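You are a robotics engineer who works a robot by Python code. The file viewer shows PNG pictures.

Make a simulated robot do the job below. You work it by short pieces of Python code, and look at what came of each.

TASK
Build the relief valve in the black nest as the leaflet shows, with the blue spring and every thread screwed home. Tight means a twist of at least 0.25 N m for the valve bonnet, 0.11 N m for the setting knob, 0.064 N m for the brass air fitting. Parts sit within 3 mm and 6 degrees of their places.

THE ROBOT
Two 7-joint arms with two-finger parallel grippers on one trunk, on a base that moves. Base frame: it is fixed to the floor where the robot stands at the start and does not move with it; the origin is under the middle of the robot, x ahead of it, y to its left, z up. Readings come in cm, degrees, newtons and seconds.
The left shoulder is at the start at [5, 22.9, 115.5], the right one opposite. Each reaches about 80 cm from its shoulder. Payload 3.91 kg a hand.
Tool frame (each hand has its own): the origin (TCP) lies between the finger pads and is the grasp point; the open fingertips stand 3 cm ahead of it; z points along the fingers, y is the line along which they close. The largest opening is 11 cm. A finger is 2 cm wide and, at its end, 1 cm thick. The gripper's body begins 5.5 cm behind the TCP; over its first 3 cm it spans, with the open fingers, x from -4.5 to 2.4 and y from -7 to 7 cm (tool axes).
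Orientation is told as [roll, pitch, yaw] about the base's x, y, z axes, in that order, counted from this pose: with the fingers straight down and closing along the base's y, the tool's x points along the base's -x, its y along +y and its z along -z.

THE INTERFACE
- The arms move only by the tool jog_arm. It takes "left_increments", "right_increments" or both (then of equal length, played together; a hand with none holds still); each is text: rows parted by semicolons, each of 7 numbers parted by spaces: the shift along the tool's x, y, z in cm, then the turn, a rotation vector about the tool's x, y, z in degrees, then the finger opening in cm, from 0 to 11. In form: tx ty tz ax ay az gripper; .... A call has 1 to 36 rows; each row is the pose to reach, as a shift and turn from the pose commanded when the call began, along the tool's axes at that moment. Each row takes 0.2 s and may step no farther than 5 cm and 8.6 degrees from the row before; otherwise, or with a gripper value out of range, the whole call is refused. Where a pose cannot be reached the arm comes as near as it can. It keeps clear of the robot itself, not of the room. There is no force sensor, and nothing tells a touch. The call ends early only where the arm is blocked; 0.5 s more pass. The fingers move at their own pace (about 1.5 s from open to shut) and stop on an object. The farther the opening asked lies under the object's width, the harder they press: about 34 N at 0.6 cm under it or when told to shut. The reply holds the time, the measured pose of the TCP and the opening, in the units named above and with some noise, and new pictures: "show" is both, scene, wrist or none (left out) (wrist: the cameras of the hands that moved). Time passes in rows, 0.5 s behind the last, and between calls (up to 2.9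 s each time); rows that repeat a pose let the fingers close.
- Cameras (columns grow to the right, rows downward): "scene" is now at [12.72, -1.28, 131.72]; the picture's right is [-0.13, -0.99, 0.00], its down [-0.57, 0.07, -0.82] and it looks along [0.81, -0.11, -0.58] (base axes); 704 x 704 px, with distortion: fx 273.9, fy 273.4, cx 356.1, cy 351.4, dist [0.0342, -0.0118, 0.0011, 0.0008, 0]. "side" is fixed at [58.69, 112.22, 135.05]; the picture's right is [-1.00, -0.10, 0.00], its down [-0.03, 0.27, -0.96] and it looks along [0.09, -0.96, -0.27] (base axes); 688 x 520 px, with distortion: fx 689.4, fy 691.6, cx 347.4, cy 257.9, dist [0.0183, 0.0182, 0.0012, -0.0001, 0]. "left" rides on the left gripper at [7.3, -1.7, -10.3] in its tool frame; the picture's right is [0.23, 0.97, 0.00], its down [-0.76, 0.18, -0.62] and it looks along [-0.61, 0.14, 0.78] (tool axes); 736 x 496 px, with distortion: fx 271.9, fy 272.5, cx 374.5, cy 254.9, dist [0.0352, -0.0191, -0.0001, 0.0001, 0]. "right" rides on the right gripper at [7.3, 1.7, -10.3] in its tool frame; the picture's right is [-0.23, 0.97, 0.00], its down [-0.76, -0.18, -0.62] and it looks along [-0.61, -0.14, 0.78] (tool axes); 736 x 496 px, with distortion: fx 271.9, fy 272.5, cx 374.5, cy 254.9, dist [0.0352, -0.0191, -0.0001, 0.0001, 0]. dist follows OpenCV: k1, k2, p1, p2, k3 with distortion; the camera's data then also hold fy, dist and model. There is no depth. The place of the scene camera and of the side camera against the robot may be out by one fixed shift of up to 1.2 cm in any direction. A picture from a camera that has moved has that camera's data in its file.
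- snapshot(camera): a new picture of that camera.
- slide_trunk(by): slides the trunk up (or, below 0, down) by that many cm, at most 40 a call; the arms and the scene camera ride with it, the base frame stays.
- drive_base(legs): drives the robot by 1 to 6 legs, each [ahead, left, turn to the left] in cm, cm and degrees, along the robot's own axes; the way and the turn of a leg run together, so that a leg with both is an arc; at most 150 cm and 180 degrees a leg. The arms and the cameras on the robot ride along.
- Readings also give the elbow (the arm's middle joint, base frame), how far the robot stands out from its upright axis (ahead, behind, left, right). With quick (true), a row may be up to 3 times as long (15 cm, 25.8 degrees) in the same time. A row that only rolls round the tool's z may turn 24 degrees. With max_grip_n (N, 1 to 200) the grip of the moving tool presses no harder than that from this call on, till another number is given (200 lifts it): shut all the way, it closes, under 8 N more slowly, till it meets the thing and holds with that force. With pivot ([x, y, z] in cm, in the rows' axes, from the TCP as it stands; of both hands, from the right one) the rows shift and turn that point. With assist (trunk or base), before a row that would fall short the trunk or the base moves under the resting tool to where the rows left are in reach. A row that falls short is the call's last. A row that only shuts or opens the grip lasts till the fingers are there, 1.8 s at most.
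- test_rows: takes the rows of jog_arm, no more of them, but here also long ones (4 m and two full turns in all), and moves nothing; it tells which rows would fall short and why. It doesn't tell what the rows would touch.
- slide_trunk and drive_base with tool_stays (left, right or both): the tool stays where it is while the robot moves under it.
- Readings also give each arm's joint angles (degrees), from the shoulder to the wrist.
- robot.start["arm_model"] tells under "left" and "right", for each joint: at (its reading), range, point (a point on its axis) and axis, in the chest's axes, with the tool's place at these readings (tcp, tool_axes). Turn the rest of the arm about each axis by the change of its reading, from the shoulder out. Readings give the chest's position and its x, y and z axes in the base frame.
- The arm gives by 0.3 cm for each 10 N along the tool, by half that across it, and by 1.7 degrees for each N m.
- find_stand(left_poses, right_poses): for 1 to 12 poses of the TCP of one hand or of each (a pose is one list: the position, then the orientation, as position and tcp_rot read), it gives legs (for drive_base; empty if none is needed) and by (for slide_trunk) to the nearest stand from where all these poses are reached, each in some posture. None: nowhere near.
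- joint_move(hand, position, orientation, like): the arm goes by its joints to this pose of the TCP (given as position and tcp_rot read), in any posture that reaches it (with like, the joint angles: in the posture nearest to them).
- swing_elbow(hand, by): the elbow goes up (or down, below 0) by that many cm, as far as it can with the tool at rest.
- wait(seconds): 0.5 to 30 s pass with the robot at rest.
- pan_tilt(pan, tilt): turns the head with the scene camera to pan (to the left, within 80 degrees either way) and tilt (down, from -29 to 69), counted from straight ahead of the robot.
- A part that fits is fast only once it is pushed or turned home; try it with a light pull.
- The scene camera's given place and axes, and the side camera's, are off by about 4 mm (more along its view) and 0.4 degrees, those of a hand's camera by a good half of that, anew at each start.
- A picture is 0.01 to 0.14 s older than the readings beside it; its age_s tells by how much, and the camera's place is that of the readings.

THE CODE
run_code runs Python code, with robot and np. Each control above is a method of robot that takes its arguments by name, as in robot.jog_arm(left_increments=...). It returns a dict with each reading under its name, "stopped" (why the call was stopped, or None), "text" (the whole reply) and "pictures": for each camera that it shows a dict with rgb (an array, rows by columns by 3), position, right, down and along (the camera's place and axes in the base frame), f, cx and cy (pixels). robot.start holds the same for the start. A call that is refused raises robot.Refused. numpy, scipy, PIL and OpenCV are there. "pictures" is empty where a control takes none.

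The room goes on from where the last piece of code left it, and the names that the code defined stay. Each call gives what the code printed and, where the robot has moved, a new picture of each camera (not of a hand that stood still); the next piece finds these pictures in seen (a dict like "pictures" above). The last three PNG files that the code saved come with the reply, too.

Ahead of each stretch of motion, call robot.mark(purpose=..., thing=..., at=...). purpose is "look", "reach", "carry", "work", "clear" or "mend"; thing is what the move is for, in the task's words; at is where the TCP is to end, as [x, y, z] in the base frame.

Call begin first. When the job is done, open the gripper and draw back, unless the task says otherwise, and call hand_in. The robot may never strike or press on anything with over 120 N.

Request:
begin()

```text
The code runs in /workdir/runs/start0.
clock: 0.0
left_position: [38.46, 15.97, 109.51]
left_tcp_rot: [-0.1, 0.0, 0.0]
left_opening: 11.0
left_joint angles: [92.4, 42.1, -67.3, 114.1, -77.9, 111.2, -105.4]
left_elbow: [29.07, 42.25, 117.35]
right_position: [38.03, -17.07, 119.18]
right_tcp_rot: [0.1, 0.0, -0.1]
right_opening: 10.99
right_joint angles: [110.3, 41.2, -71.9, 104.7, -65.1, 115.2, -108.4]
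right_elbow: [27.55, -41.74, 124.62]
trunk travel left (down, up): [-37.5, 12.8]
robot x, y, heading: [0.19, 0.1, -0.1]
stands out: [42.9, 29.5, 49.1, 48.7]
chest position: [-0.17, -0.06, 115.51]
chest axes: [[1.0, 0.0, 0.0], [0.0, 1.0, 0.0], [0.0, 0.0, 1.0]]
head pan, tilt: [-7.4, 35.2]
at 0 s; pictures: scene, right, left, side
```

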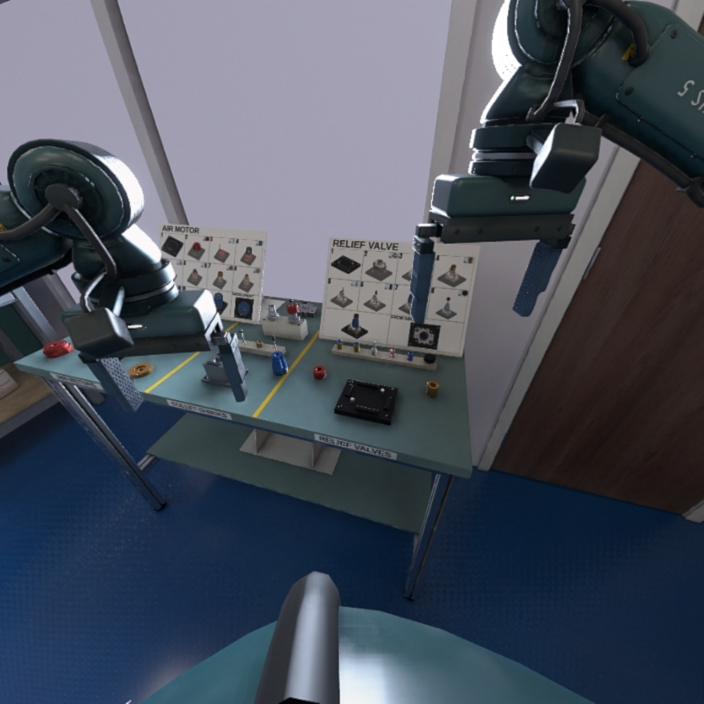

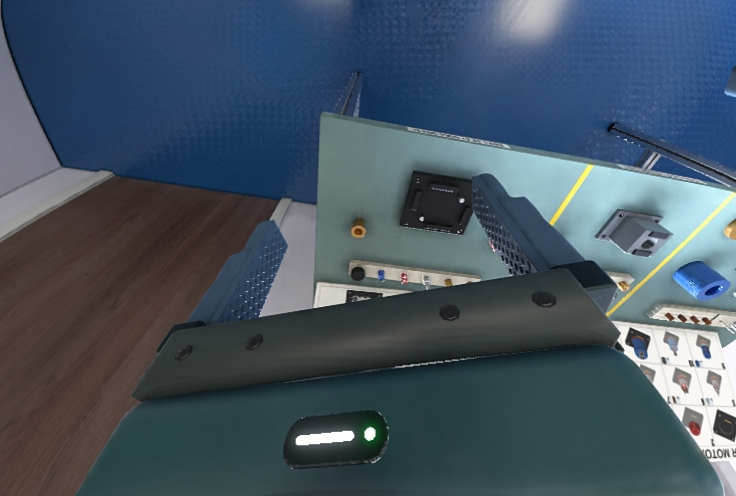

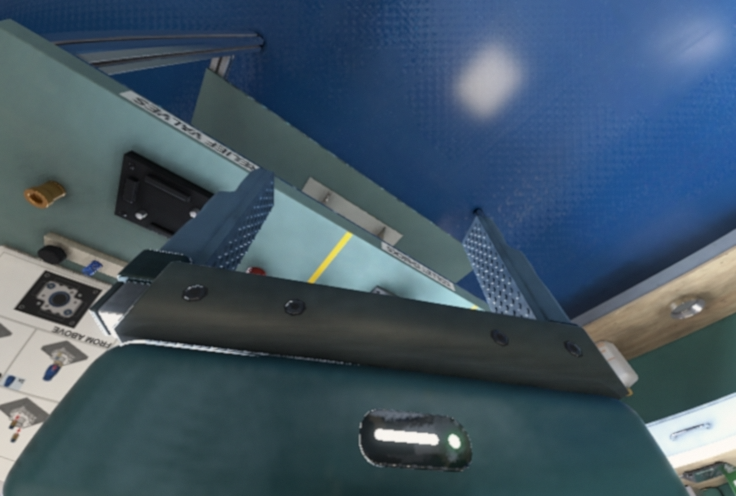

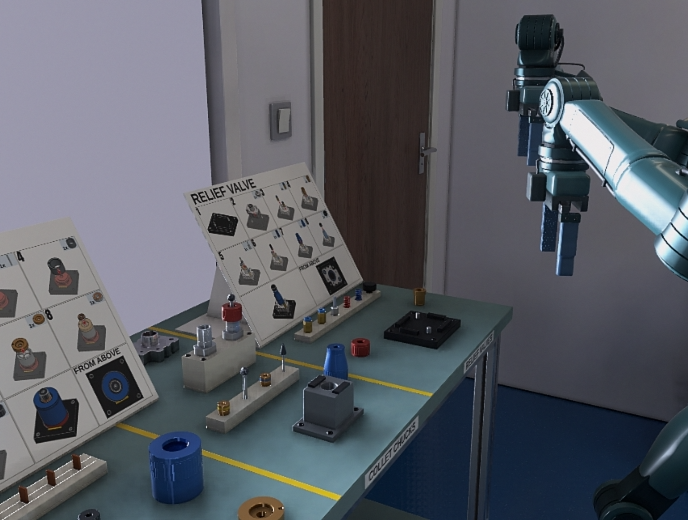

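```python
import cv2, json
from PIL import Image
s=robot.start
print(s.keys())
for k,v in s.items():
    if k not in('pictures','text'): print(k,v)
for c,p in s['pictures'].items():
    print(c,{k:(v if k!='rgb' else v.shape) for k,v in p.items()})
def crop(p,box,scale,name):
    im=p['rgb'] if isinstance(p,dict) else p
    x0,y0,x1,y1=box
    c=im[y0:y1,x0:x1]
    c=cv2.resize(c,None,fx=scale,fy=scale,interpolation=cv2.INTER_CUBIC)
    Image.fromarray(c).save(name)
crop(s['pictures']['scene'],(290,220,490,470),5,'a.png')
crop(s['pictures']['side'],(170,150,520,400),4,'b.png')
crop(s['pictures']['right'],(300,100,560,320),5,'c.png')
```

```text
dict_keys(['stopped', 'text', 'clock', 'left_position', 'left_tcp_rot', 'left_opening', 'left_joint angles', 'left_elbow', 'right_position', 'right_tcp_rot', 'right_opening', 'right_joint angles', 'right_elbow', 'trunk travel left (down, up)', 'robot x, y, heading', 'stands out', 'chest position', 'chest axes', 'head pan, tilt', 'pictures', 'arm_model'])
stopped None
clock 0.0
left_position [38.46, 15.97, 109.51]
left_tcp_rot [-0.1, 0.0, 0.0]
left_opening 11.0
left_joint angles [92.4, 42.1, -67.3, 114.1, -77.9, 111.2, -105.4]
left_elbow [29.07, 42.25, 117.35]
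right_position [38.03, -17.07, 119.18]
right_tcp_rot [0.1, 0.0, -0.1]
right_opening 10.99
right_joint angles [110.3, 41.2, -71.9, 104.7, -65.1, 115.2, -108.4]
right_elbow [27.55, -41.74, 124.62]
trunk travel left (down, up) [-37.5, 12.8]
robot x, y, heading [0.19, 0.1, -0.1]
stands out [42.9, 29.5, 49.1, 48.7]
chest position [-0.17, -0.06, 115.51]
chest axes [[1.0, 0.0, 0.0], [0.0, 1.0, 0.0], [0.0, 0.0, 1.0]]
head pan, tilt [-7.4, 35.2]
arm_model {'left': {'at': [92.38, 42.13, -67.32, 114.1, -77.88, 111.23, -105.37], 'range': [[-66.0, 170.0], [-23.0, 147.0], [-147.0, 147.0], [2.0, 144.0], [-164.0, 164.0], [-115.0, 115.0], [-172.0, 172.0]], 'point': [[5.0, 16.46, 0.0], [5.0, 22.9, 0.0], [11.89, 29.14, 0.29], [29.18, 42.33, 1.78], [33.39, 34.37, 5.65], [38.44, 16.03, 13.05], [38.44, 16.03, 7.55]], 'axis': [[0.0, -1.0, 0.0], [-0.0416, 0.0, 0.9991], [-0.741, -0.6708, -0.0308], [0.2968, -0.286, -0.9111], [-0.2473, 0.8986, -0.3626], [0.9641, 0.2654, 0.0002], [-0.0003, 0.0004, 1.0]], 'slides': [False, False, False, False, False, False, False], 'tcp': [38.45, 16.03, -5.95], 'tool_axes': [[-1.0, -0.0003, -0.0003], [-0.0003, 1.0, -0.0004], [0.0003, -0.0004, -1.0]]}, 'right': {'at': [110.31, 41.19, -71.95, 104.67, -65.09, 115.16, -108.38], 'range': [[-66.0, 170.0], [-23.0, 147.0], [-147.0, 147.0], [2.0, 144.0], [-164.0, 164.0], [-115.0, 115.0], [-172.0, 172.0]], 'point': [[5.0, -16.46, 0.0], [5.0, -22.9, 0.0], [11.56, -29.02, 2.43], [27.84, -41.88, 9.11], [32.19, -34.55, 13.96], [38.01, -17.03, 22.64], [38.01, -17.03, 17.14]], 'axis': [[0.0, -1.0, 0.0], [0.3471, 0.0, -0.9378], [0.7058, -0.6585, 0.2612], [-0.5214, -0.2332, 0.8208], [0.2853, 0.8589, 0.4253], [-0.949, 0.3153, -0.0001], [0.0002, 0.0, -1.0]], 'slides': [False, False, False, False, False, False, False], 'tcp': [38.01, -17.03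, 3.64], 'tool_axes': [[-1.0, 0.0, -0.0002], [0.0, 1.0, 0.0], [0.0002, 0.0, -1.0]]}}
scene {'position': array([ 12.72,  -1.28, 131.72]), 'right': array([-0.1293, -0.9916,  0.    ]), 'down': array([-0.5714,  0.0745, -0.8173]), 'along': array([ 0.8104, -0.1057, -0.5762]), 'f': 273.9, 'cx': 356.1, 'cy': 351.4, 'fy': 273.4, 'dist': array([ 0.0342, -0.0118,  0.0011,  0.0008,  0.    ]), 'model': 'radial', 'age_s': 0.041, 'rgb': (704, 704, 3)}
right {'position': array([ 30.73, -15.35, 129.41]), 'right': array([0.2277, 0.9737, 0.0011]), 'down': array([ 0.7609, -0.1786,  0.6238]), 'along': array([ 0.6076, -0.1412, -0.7816]), 'f': 271.9, 'cx': 374.5, 'cy': 254.9, 'fy': 272.5, 'dist': array([ 0.0352, -0.0191, -0.0001,  0.0001,  0.    ]), 'model': 'radial', 'age_s': 0.042, 'rgb': (496, 736, 3)}
left {'position': array([ 31.21,  14.32, 119.68]), 'right': array([-0.2275,  0.9738, -0.001 ]), 'down': array([0.7616, 0.1786, 0.623 ]), 'along': array([ 0.6068,  0.1409, -0.7822]), 'f': 271.9, 'cx': 374.5, 'cy': 254.9, 'fy': 272.5, 'dist': array([ 0.0352, -0.0191, -0.0001,  0.0001,  0.    ]), 'model': 'radial', 'age_s': 0.044, 'rgb': (496, 736, 3)}
side {'position': array([ 58.69, 112.22, 135.05]), 'right': array([-0.9952, -0.0979,  0.    ]), 'down': array([-0.0269,  0.2734, -0.9615]), 'along': array([ 0.0942, -0.9569, -0.2747]), 'f': 689.4, 'cx': 347.4, 'cy': 257.9, 'fy': 691.6, 'dist': array([ 0.0183,  0.0182,  0.0012, -0.0001,  0.    ]), 'model': 'radial', 'age_s': 0.05, 'rgb': (520, 688, 3)}
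at 0 s; pictures: a.png, b.png, c.png
```

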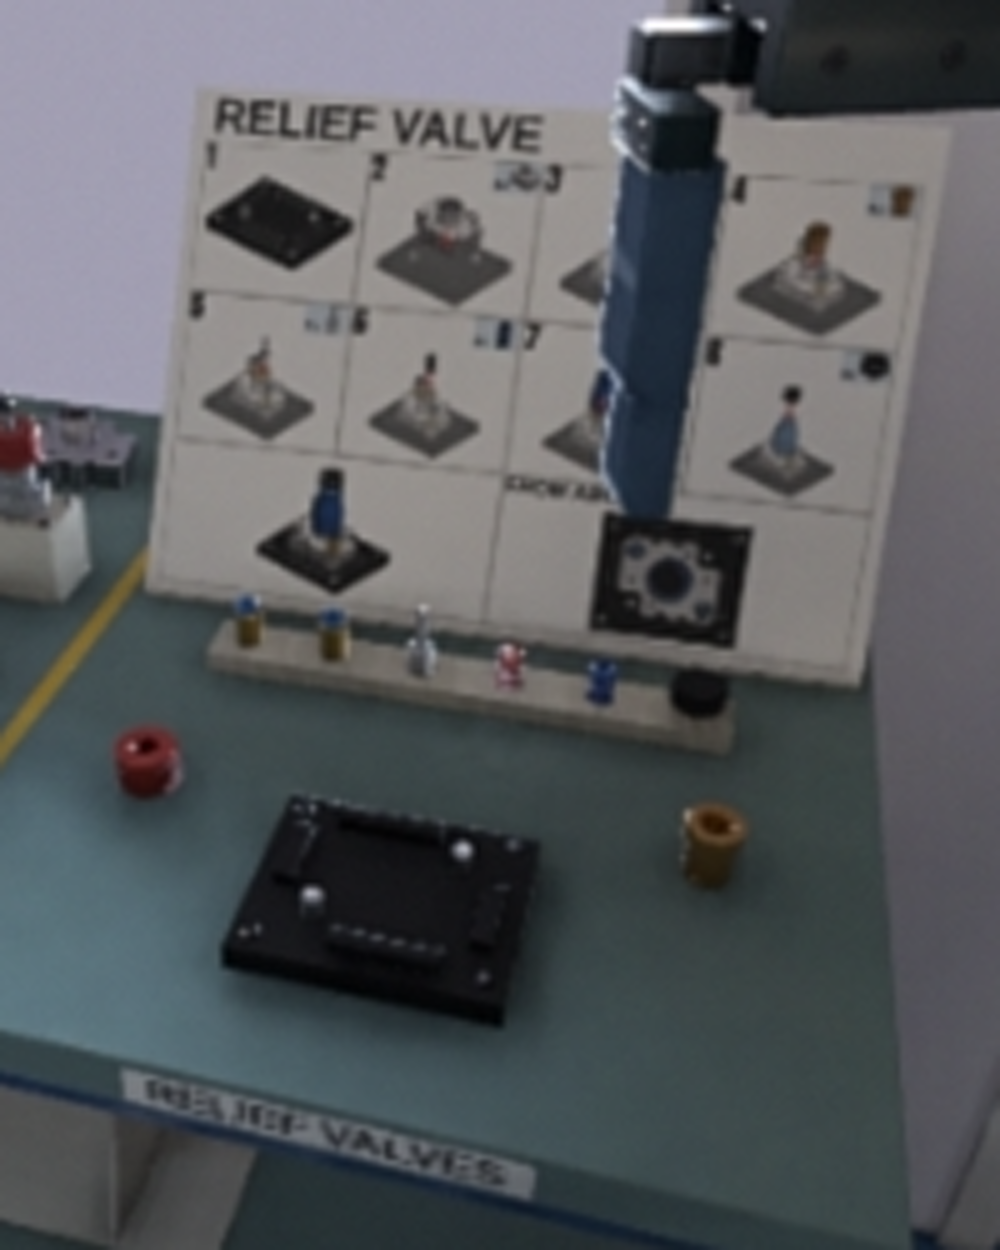

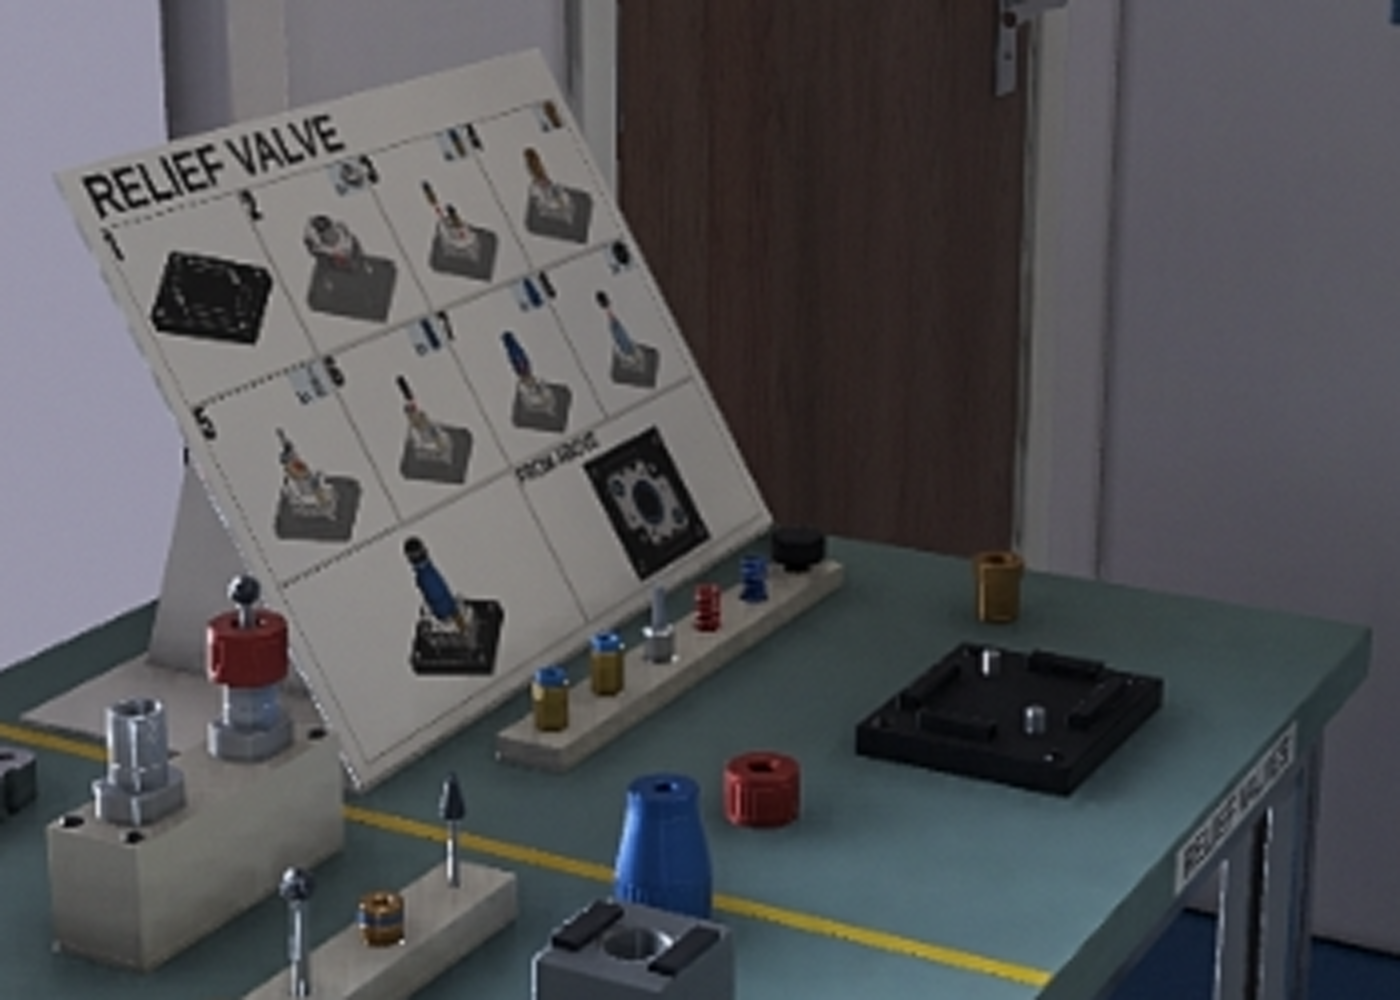

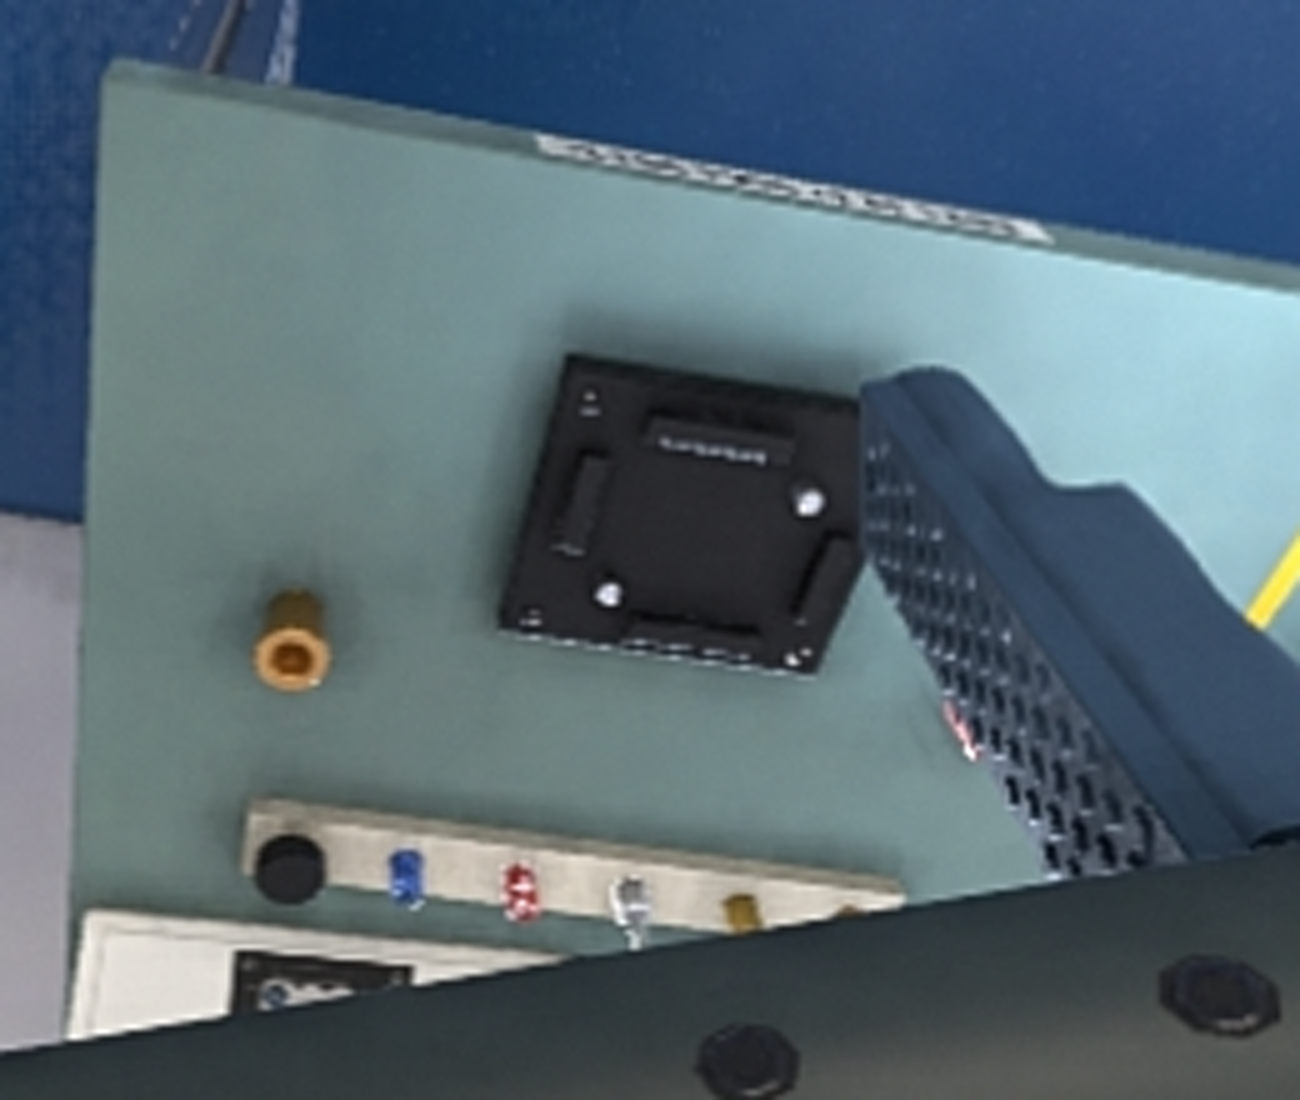

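```python
from scipy.spatial.transform import Rotation as Rot
np.set_printoptions(precision=3,suppress=True,linewidth=160)
def Kof(p): return np.array([[p['f'],0,p['cx']],[0,p['fy'],p['cy']],[0,0,1.]])
def Rc(p):
    M=np.stack([p['right'],p['down'],p['along']],1)
    U,_,V=np.linalg.svd(M); return U@V
def ray(p,uv):
    n=cv2.undistortPointsIter(np.array([[uv]],float),Kof(p),np.array(p['dist'],float),None,None,(3,50,1e-9))[0,0]
    d=Rc(p)@np.array([n[0],n[1],1.]); return np.array(p['position'],float),d/np.linalg.norm(d)
def proj(p,X):
    X=np.atleast_2d(np.array(X,float)); c=(X-p['position'])@Rc(p)
    uv,_=cv2.projectPoints(c,np.zeros(3),np.zeros(3),Kof(p),np.array(p['dist'],float)); return uv[:,0]
def onz(p,uv,z):
    o,d=ray(p,uv); return o+d*(z-o[2])/d[2]
def tri(obs):
    A=np.zeros((3,3));b=np.zeros(3);rs=[]
    for p,uv in obs:
        o,d=ray(p,uv);M=np.eye(3)-np.outer(d,d);A+=M;b+=M@o;rs.append((o,d))
    X=np.linalg.solve(A,b)
    return X,[round(float(np.linalg.norm(np.cross(X-o,d))),2) for o,d in rs]
def snap(cam,n=6):
    ps=[]
    for i in range(n):
        r=robot.snapshot(camera=cam)
        ps.append(r['pictures'][cam] if 'pictures' in r else r)
    p=dict(ps[-1]); p['rgbf']=np.mean([q['rgb'].astype(np.float32) for q in ps],0); p['rgb']=np.clip(p['rgbf']+.5,0,255).astype(np.uint8)
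    for k in('position','right','down','along'): p[k]=np.mean([q[k] for q in ps],0)
    p['all']=ps
    return p
r=robot.snapshot(camera='scene'); print(r.keys(), r.get('text'))
S0=snap('scene',10); D0=snap('side',10); R0=snap('right',6); L0=snap('left',6)
print([q['position'] for q in R0['all']])
print(robot.snapshot(camera='side')['text'])
crop(D0,(180,155,380,355),7,'a.png')
crop(D0,(110,270,470,460),4,'b.png')
crop(S0,(180,270,470,440),5,'c.png')
```

```text
dict_keys(['stopped', 'text', 'taken', 'pictures']) taken
[array([ 30.73, -15.35, 129.41]), array([ 30.73, -15.35, 129.41]), array([ 30.73, -15.35, 129.41]), array([ 30.73, -15.35, 129.41]), array([ 30.73, -15.35, 129.41]), array([ 30.73, -15.35, 129.41])]
taken
at 0 s; pictures: a.png, b.png, c.png
```

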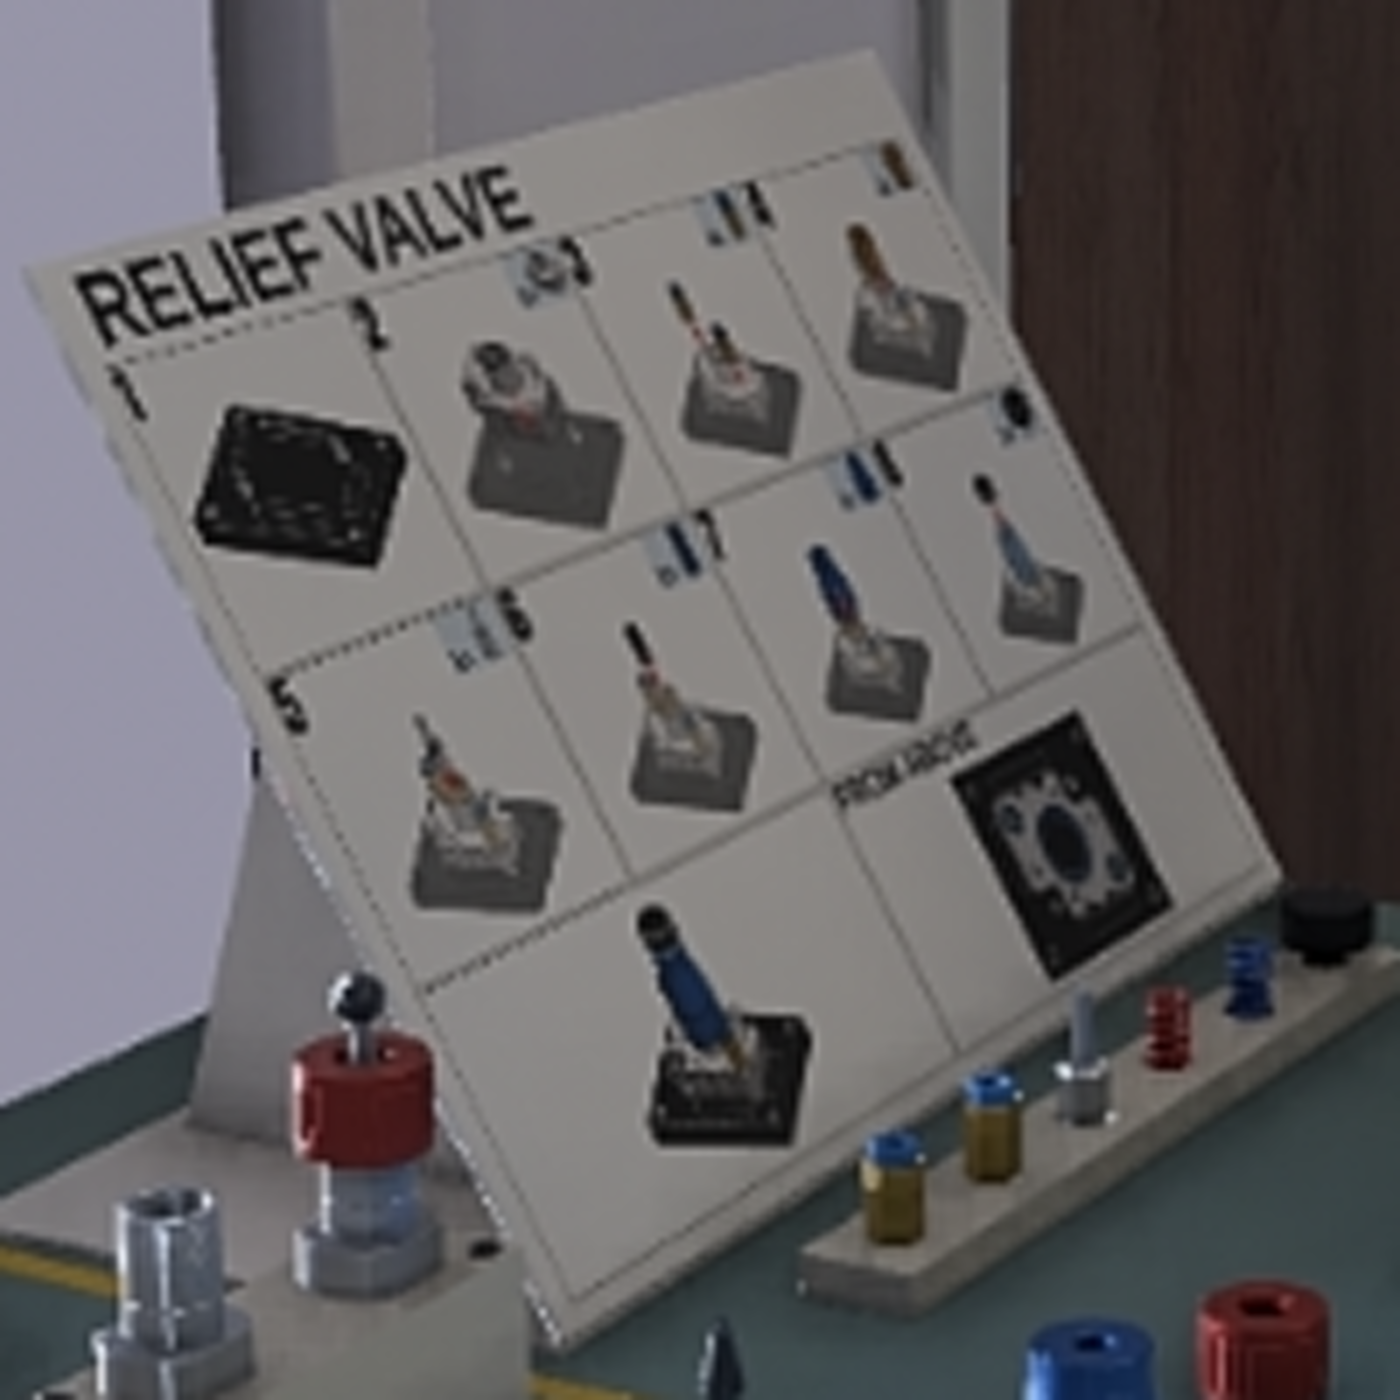

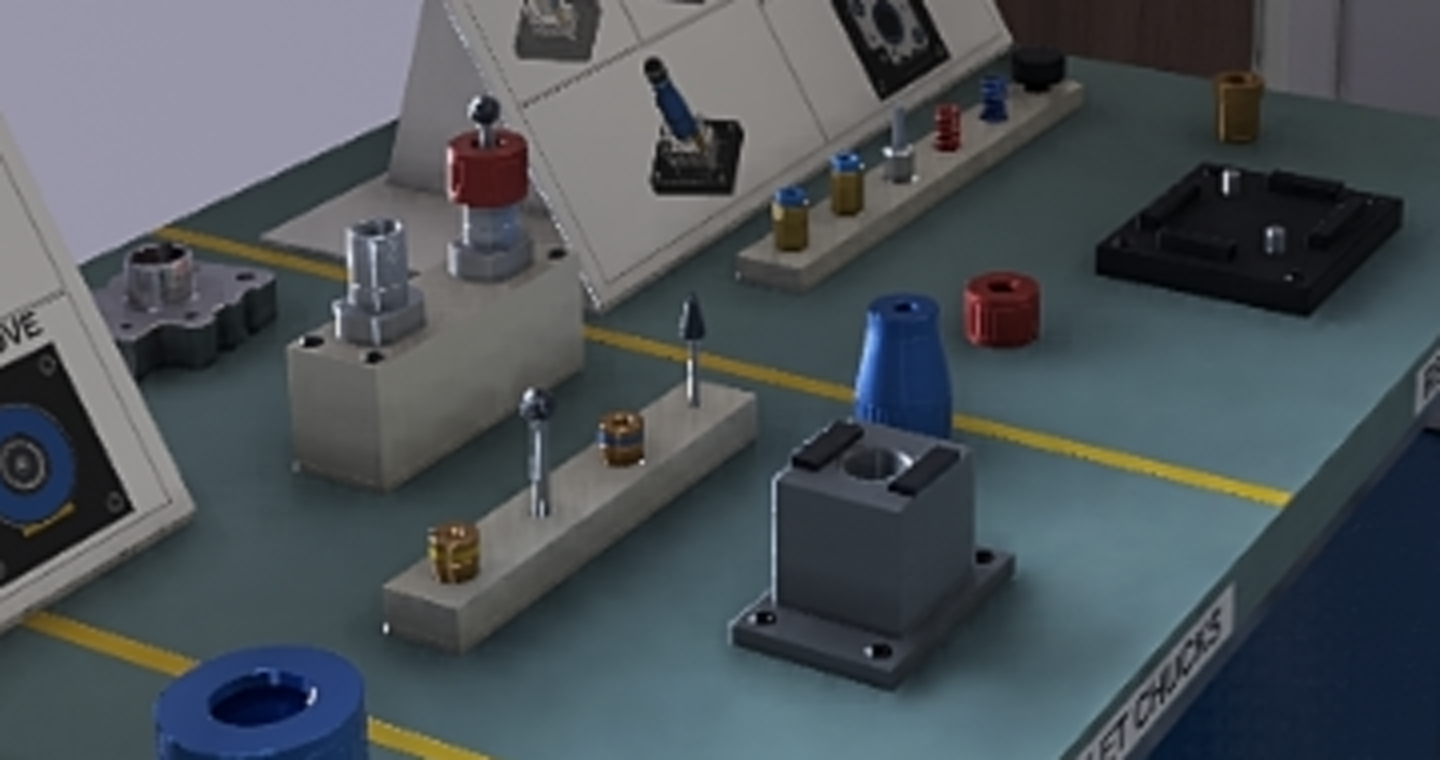

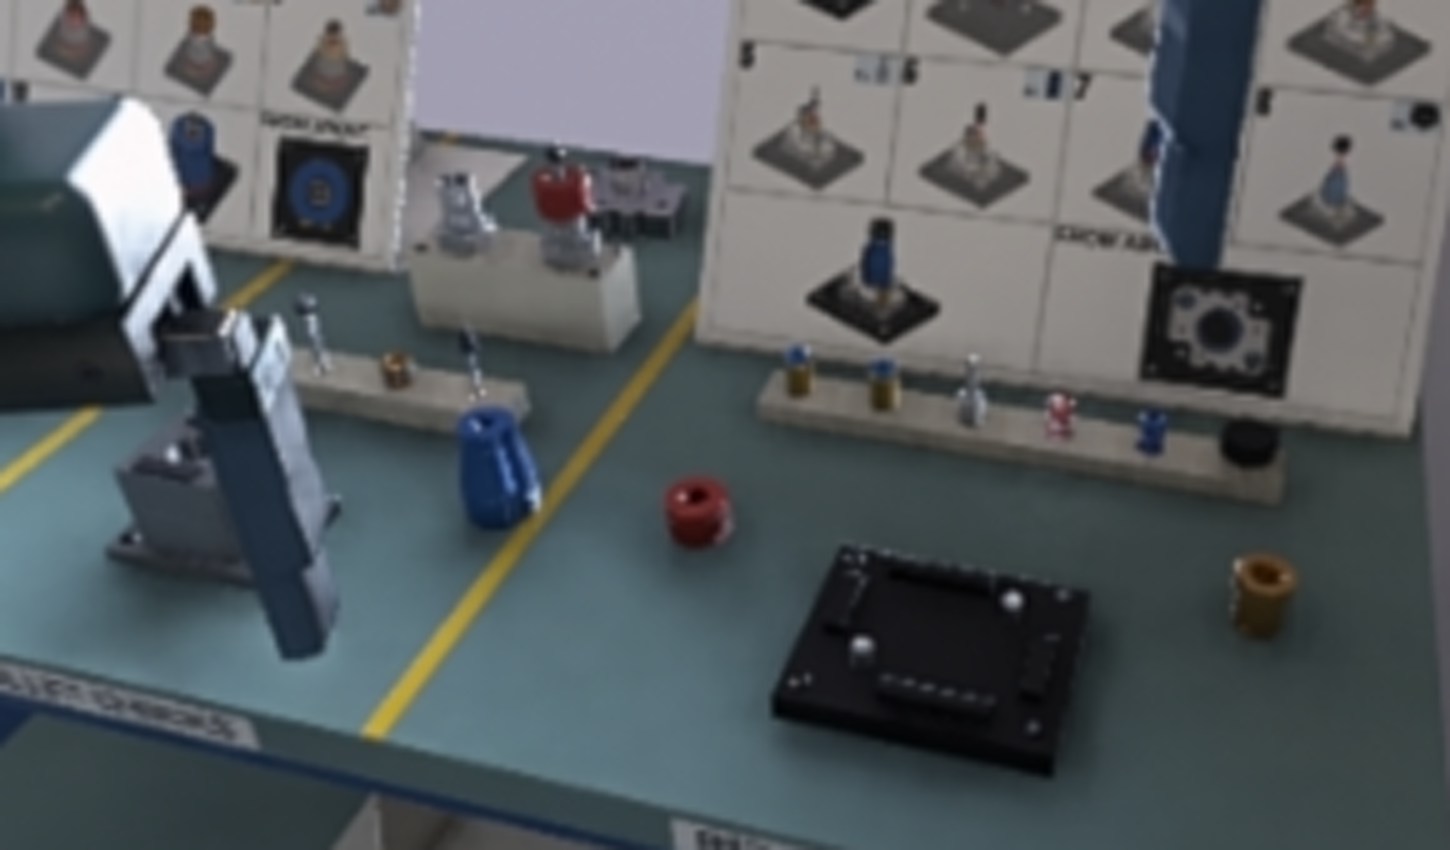

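```python
def uc(xy,org,sc): return (org[0]+(xy[0]+.5)/sc-.5, org[1]+(xy[1]+.5)/sc-.5)
sc_=lambda x,y:(S0,uc((x,y),(180,270),5))
sd_=lambda x,y:(D0,uc((x,y),(110,270),4))
rr_=lambda x,y:(R0,uc((x,y),(300,100),5))
pts={
'pin near':[sc_(862,645),sd_(1274,232),rr_(808,502)],
'pin far':[sc_(1013,599),sd_(1230,174),rr_(608,595)],
'seat top':[sc_(1266,571),sd_(1238,78),rr_(292,660)],
'knob top':[sc_(1250,436),sd_(1039,54),rr_(290,872)],
'blue top':[sc_(1152,416),sd_(993,82),rr_(407,895)],
'red top':[sc_(1061,400),sd_(948,108)],
'poppet top':[sc_(973,358),sd_(899,108)],
'fit2':[sc_(883,367),sd_(846,160)],
'fit1':[sc_(797,353),sd_(790,193)],
'bonnet top':[sc_(487,420),sd_(903,306)],
'rednut':[sc_(696,494),sd_(1002,286)],
'body top':[sc_(624,163),sd_(158,256)],
'ball':[sc_(556,153),sd_(484,110)],
'chuck2':[sc_(455,180),sd_(376,228)],
'yellow end':[sc_(372,736),sd_(1290,499)],
'nest c nl':[sc_(773,700),sd_(1307,288)],
'nest c fl':[sc_(843,546),sd_(1097,247),rr_(815,674)],
'nest c fr':[sc_(1090,590),sd_(1203,164),rr_(500,632)],
'nest c nr':[sc_(1055,754),sd_(1402,198)],
'leaf bl':[sc_(697,342),sd_(600,308)],
'leaf tl':[(S0,uc((197,88),(290,220),5)),(D0,uc((25,266),(180,155),7))],
'leaf tr':[(S0,uc((952,128),(290,220),5)),(D0,uc((870,48),(180,155),7))],
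'leaf br':[(S0,uc((862,686),(290,220),5)),(D0,uc((1283,878),(180,155),7))],
'air tr':[(S0,(267,232)),(D0,(71,217))],
'air br':[sc_(398,268),sd_(193,512)],
'table nr':[(S0,(472,470)),(D0,(513,307)),(R0,(320.5,117))],
}
P0={}
for k,o in pts.items():
    P0[k],e=tri(o); print(k,P0[k],e)
```

```text
pin near [55.327 -6.016 88.331] [0.42, 0.22, 0.6]
pin far [ 57.301 -13.055  88.422] [0.39, 0.25, 0.6]
seat top [ 56.825 -24.503  89.366] [0.33, 0.38, 0.65]
knob top [ 67.231 -27.498  89.117] [0.36, 0.62, 0.93]
blue top [ 69.454 -23.01   89.123] [0.42, 0.43, 0.82]
red top [ 71.752 -18.698  89.406] [0.04, 0.04]
poppet top [ 73.767 -14.159  91.036] [0.18, 0.18]
fit2 [75.668 -9.517 89.816] [0.0, 0.0]
fit1 [77.631 -4.887 89.857] [0.02, 0.02]
bonnet top [70.628 11.179 91.548] [0.13, 0.13]
rednut [67.461  1.092 88.287] [0.1, 0.1]
body top [103.537   5.318  90.011] [0.11, 0.11]
ball [88.131  7.984 97.992] [0.04, 0.04]
chuck2 [90.833 14.47  95.343] [0.08, 0.08]
yellow end [55.314 15.316 86.046] [0.19, 0.19]
nest c nl [54.112 -1.92  87.378] [0.02, 0.02]
nest c fl [63.301 -5.876 87.259] [0.37, 0.3, 0.65]
nest c fr [ 58.596 -17.056  87.377] [0.34, 0.27, 0.59]
nest c nr [ 49.382 -13.187  87.556] [0.07, 0.07]
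leaf bl [85.295  0.828 86.288] [0.03, 0.03]
leaf tl [ 99.237  -4.464 112.567] [0.12, 0.12]
leaf tr [ 83.999 -43.647 112.719] [0.17, 0.17]
leaf br [ 69.906 -38.307  86.619] [0.06, 0.06]
air tr [110.111  14.849 112.216] [0.12, 0.12]
air br [96.696 20.513 86.239] [0.28, 0.28]
table nr [ 37.834 -25.087  86.155] [0.18, 0.1, 0.13]
at 0 s; pictures: none, as the robot has not moved
```

```python
ud=np.array([np.cos(np.radians(-23.4)),np.sin(np.radians(-23.4)),0]); vl=np.array([-ud[1],ud[0],0])
def tb(X): X=np.array(X,float); return np.array([X@ud,X@vl,X[2]])
for k in P0: print(k,tb(P0[k]))
print('back edge',[tb(onz(D0,u,86)) for u in[(150,327),(210,300)]],[tb(onz(S0,u,86)) for u in[(264,296),(322,303)]])
print('legs on floor',[tb(onz(S0,u,0)) for u in[(160,508),(410,598),(140,468)]])
print('wall floor',[tb(onz(S0,u,0)) for u in[(478,468),(600,495),(700,520)]])
print('table left',tb(onz(S0,(16,364),86)))
crop(S0,(0,330,704,704),2,'a.png')
crop(D0,(400,0,688,520),2.5,'b.png')
crop(L0,(0,0,736,496),2,'c.png')
for pit in(0,-20,-30,-40,-50,-60):
    for hand in('left','right'):
        try:
            r=robot.find_stand(**{hand+'_poses':[[103.5,5.3,89,0,pit,-23.4]]})
            print(pit,hand,r['text'])
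        except Exception as e: print(pit,hand,e)
```

```text
pin near [53.166 16.452 88.331]
pin far [57.773 10.776 88.422]
seat top [61.882  0.08  89.366]
knob top [72.622  1.464 89.117]
blue top [72.88   6.466 89.123]
red top [73.277 11.336 89.406]
poppet top [73.323 16.302 91.036]
fit2 [73.224 21.317 89.816]
fit1 [73.187 26.346 89.857]
bonnet top [60.38  38.309 91.548]
rednut [61.479 27.794 88.287]
body top [92.91  46.    90.011]
ball [77.712 42.329 97.992]
chuck2 [77.616 49.354 95.343]
yellow end [44.682 36.024 86.046]
nest c nl [50.425 19.728 87.378]
nest c fl [60.428 19.747 87.259]
nest c fr [60.551  7.618 87.377]
nest c nr [50.558  7.51  87.556]
leaf bl [77.951 34.635 86.288]
leaf tl [ 92.848  35.315 112.567]
leaf tr [ 94.425  -6.698 112.719]
leaf br [79.37  -7.394 86.619]
air tr [ 95.158  57.358 112.216]
air br [80.597 57.228 86.239]
table nr [44.686 -7.998 86.155]
back edge [array([102.375,  36.497,  86.   ]), array([102.417,  18.871,  86.   ])] [array([101.753,  68.264,  86.   ]), array([102.165,  43.335,  86.   ])]
legs on floor [array([ 48.072, 107.192,   0.   ]), array([47.761, -6.216,  0.   ]), array([ 61.162, 133.582,   0.   ])]
wall floor [array([108.601, -33.93 ,   0.   ]), array([110.404, -87.63 ,   0.   ]), array([ 109.843, -125.288,    0.   ])]
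table left [ 44.122 107.467  86.   ]
0 left legs: [[37.5, 30.0, 0.0], [0.0, 0.0, -90.0]]
by: 0.0
0 right legs: [[37.5, 30.0, 0.0], [0.0, 0.0, 60.0]]
by: 0.0
-20 left legs: [[30.0, 15.0, 0.0], [0.0, 0.0, -60.0]]
by: 0.0
-20 right legs: [[37.5, 30.0, 0.0], [0.0, 0.0, 15.0]]
by: -10.0
-30 left legs: [[30.0, 15.0, 0.0], [0.0, 0.0, -60.0]]
by: 0.0
-30 right legs: [[37.5, 30.0, 0.0], [0.0, 0.0, 15.0]]
by: 0.0
-40 left legs: [[22.5, 7.5, 0.0], [0.0, 0.0, -60.0]]
by: 0.0
-40 right legs: [[30.0, 22.5, 0.0], [0.0, 0.0, 30.0]]
by: 0.0
-50 left legs: [[30.0, 15.0, 0.0], [0.0, 0.0, -30.0]]
by: -10.0
-50 right legs: [[37.5, 30.0, 0.0]]
by: -10.0
-60 left legs: [[30.0, 15.0, 0.0], [0.0, 0.0, -30.0]]
by: -10.0
-60 right legs: [[37.5, 30.0, 0.0]]
by: 0.0
at 0 s; pictures: scene, side, a.png, b.png, c.png
```

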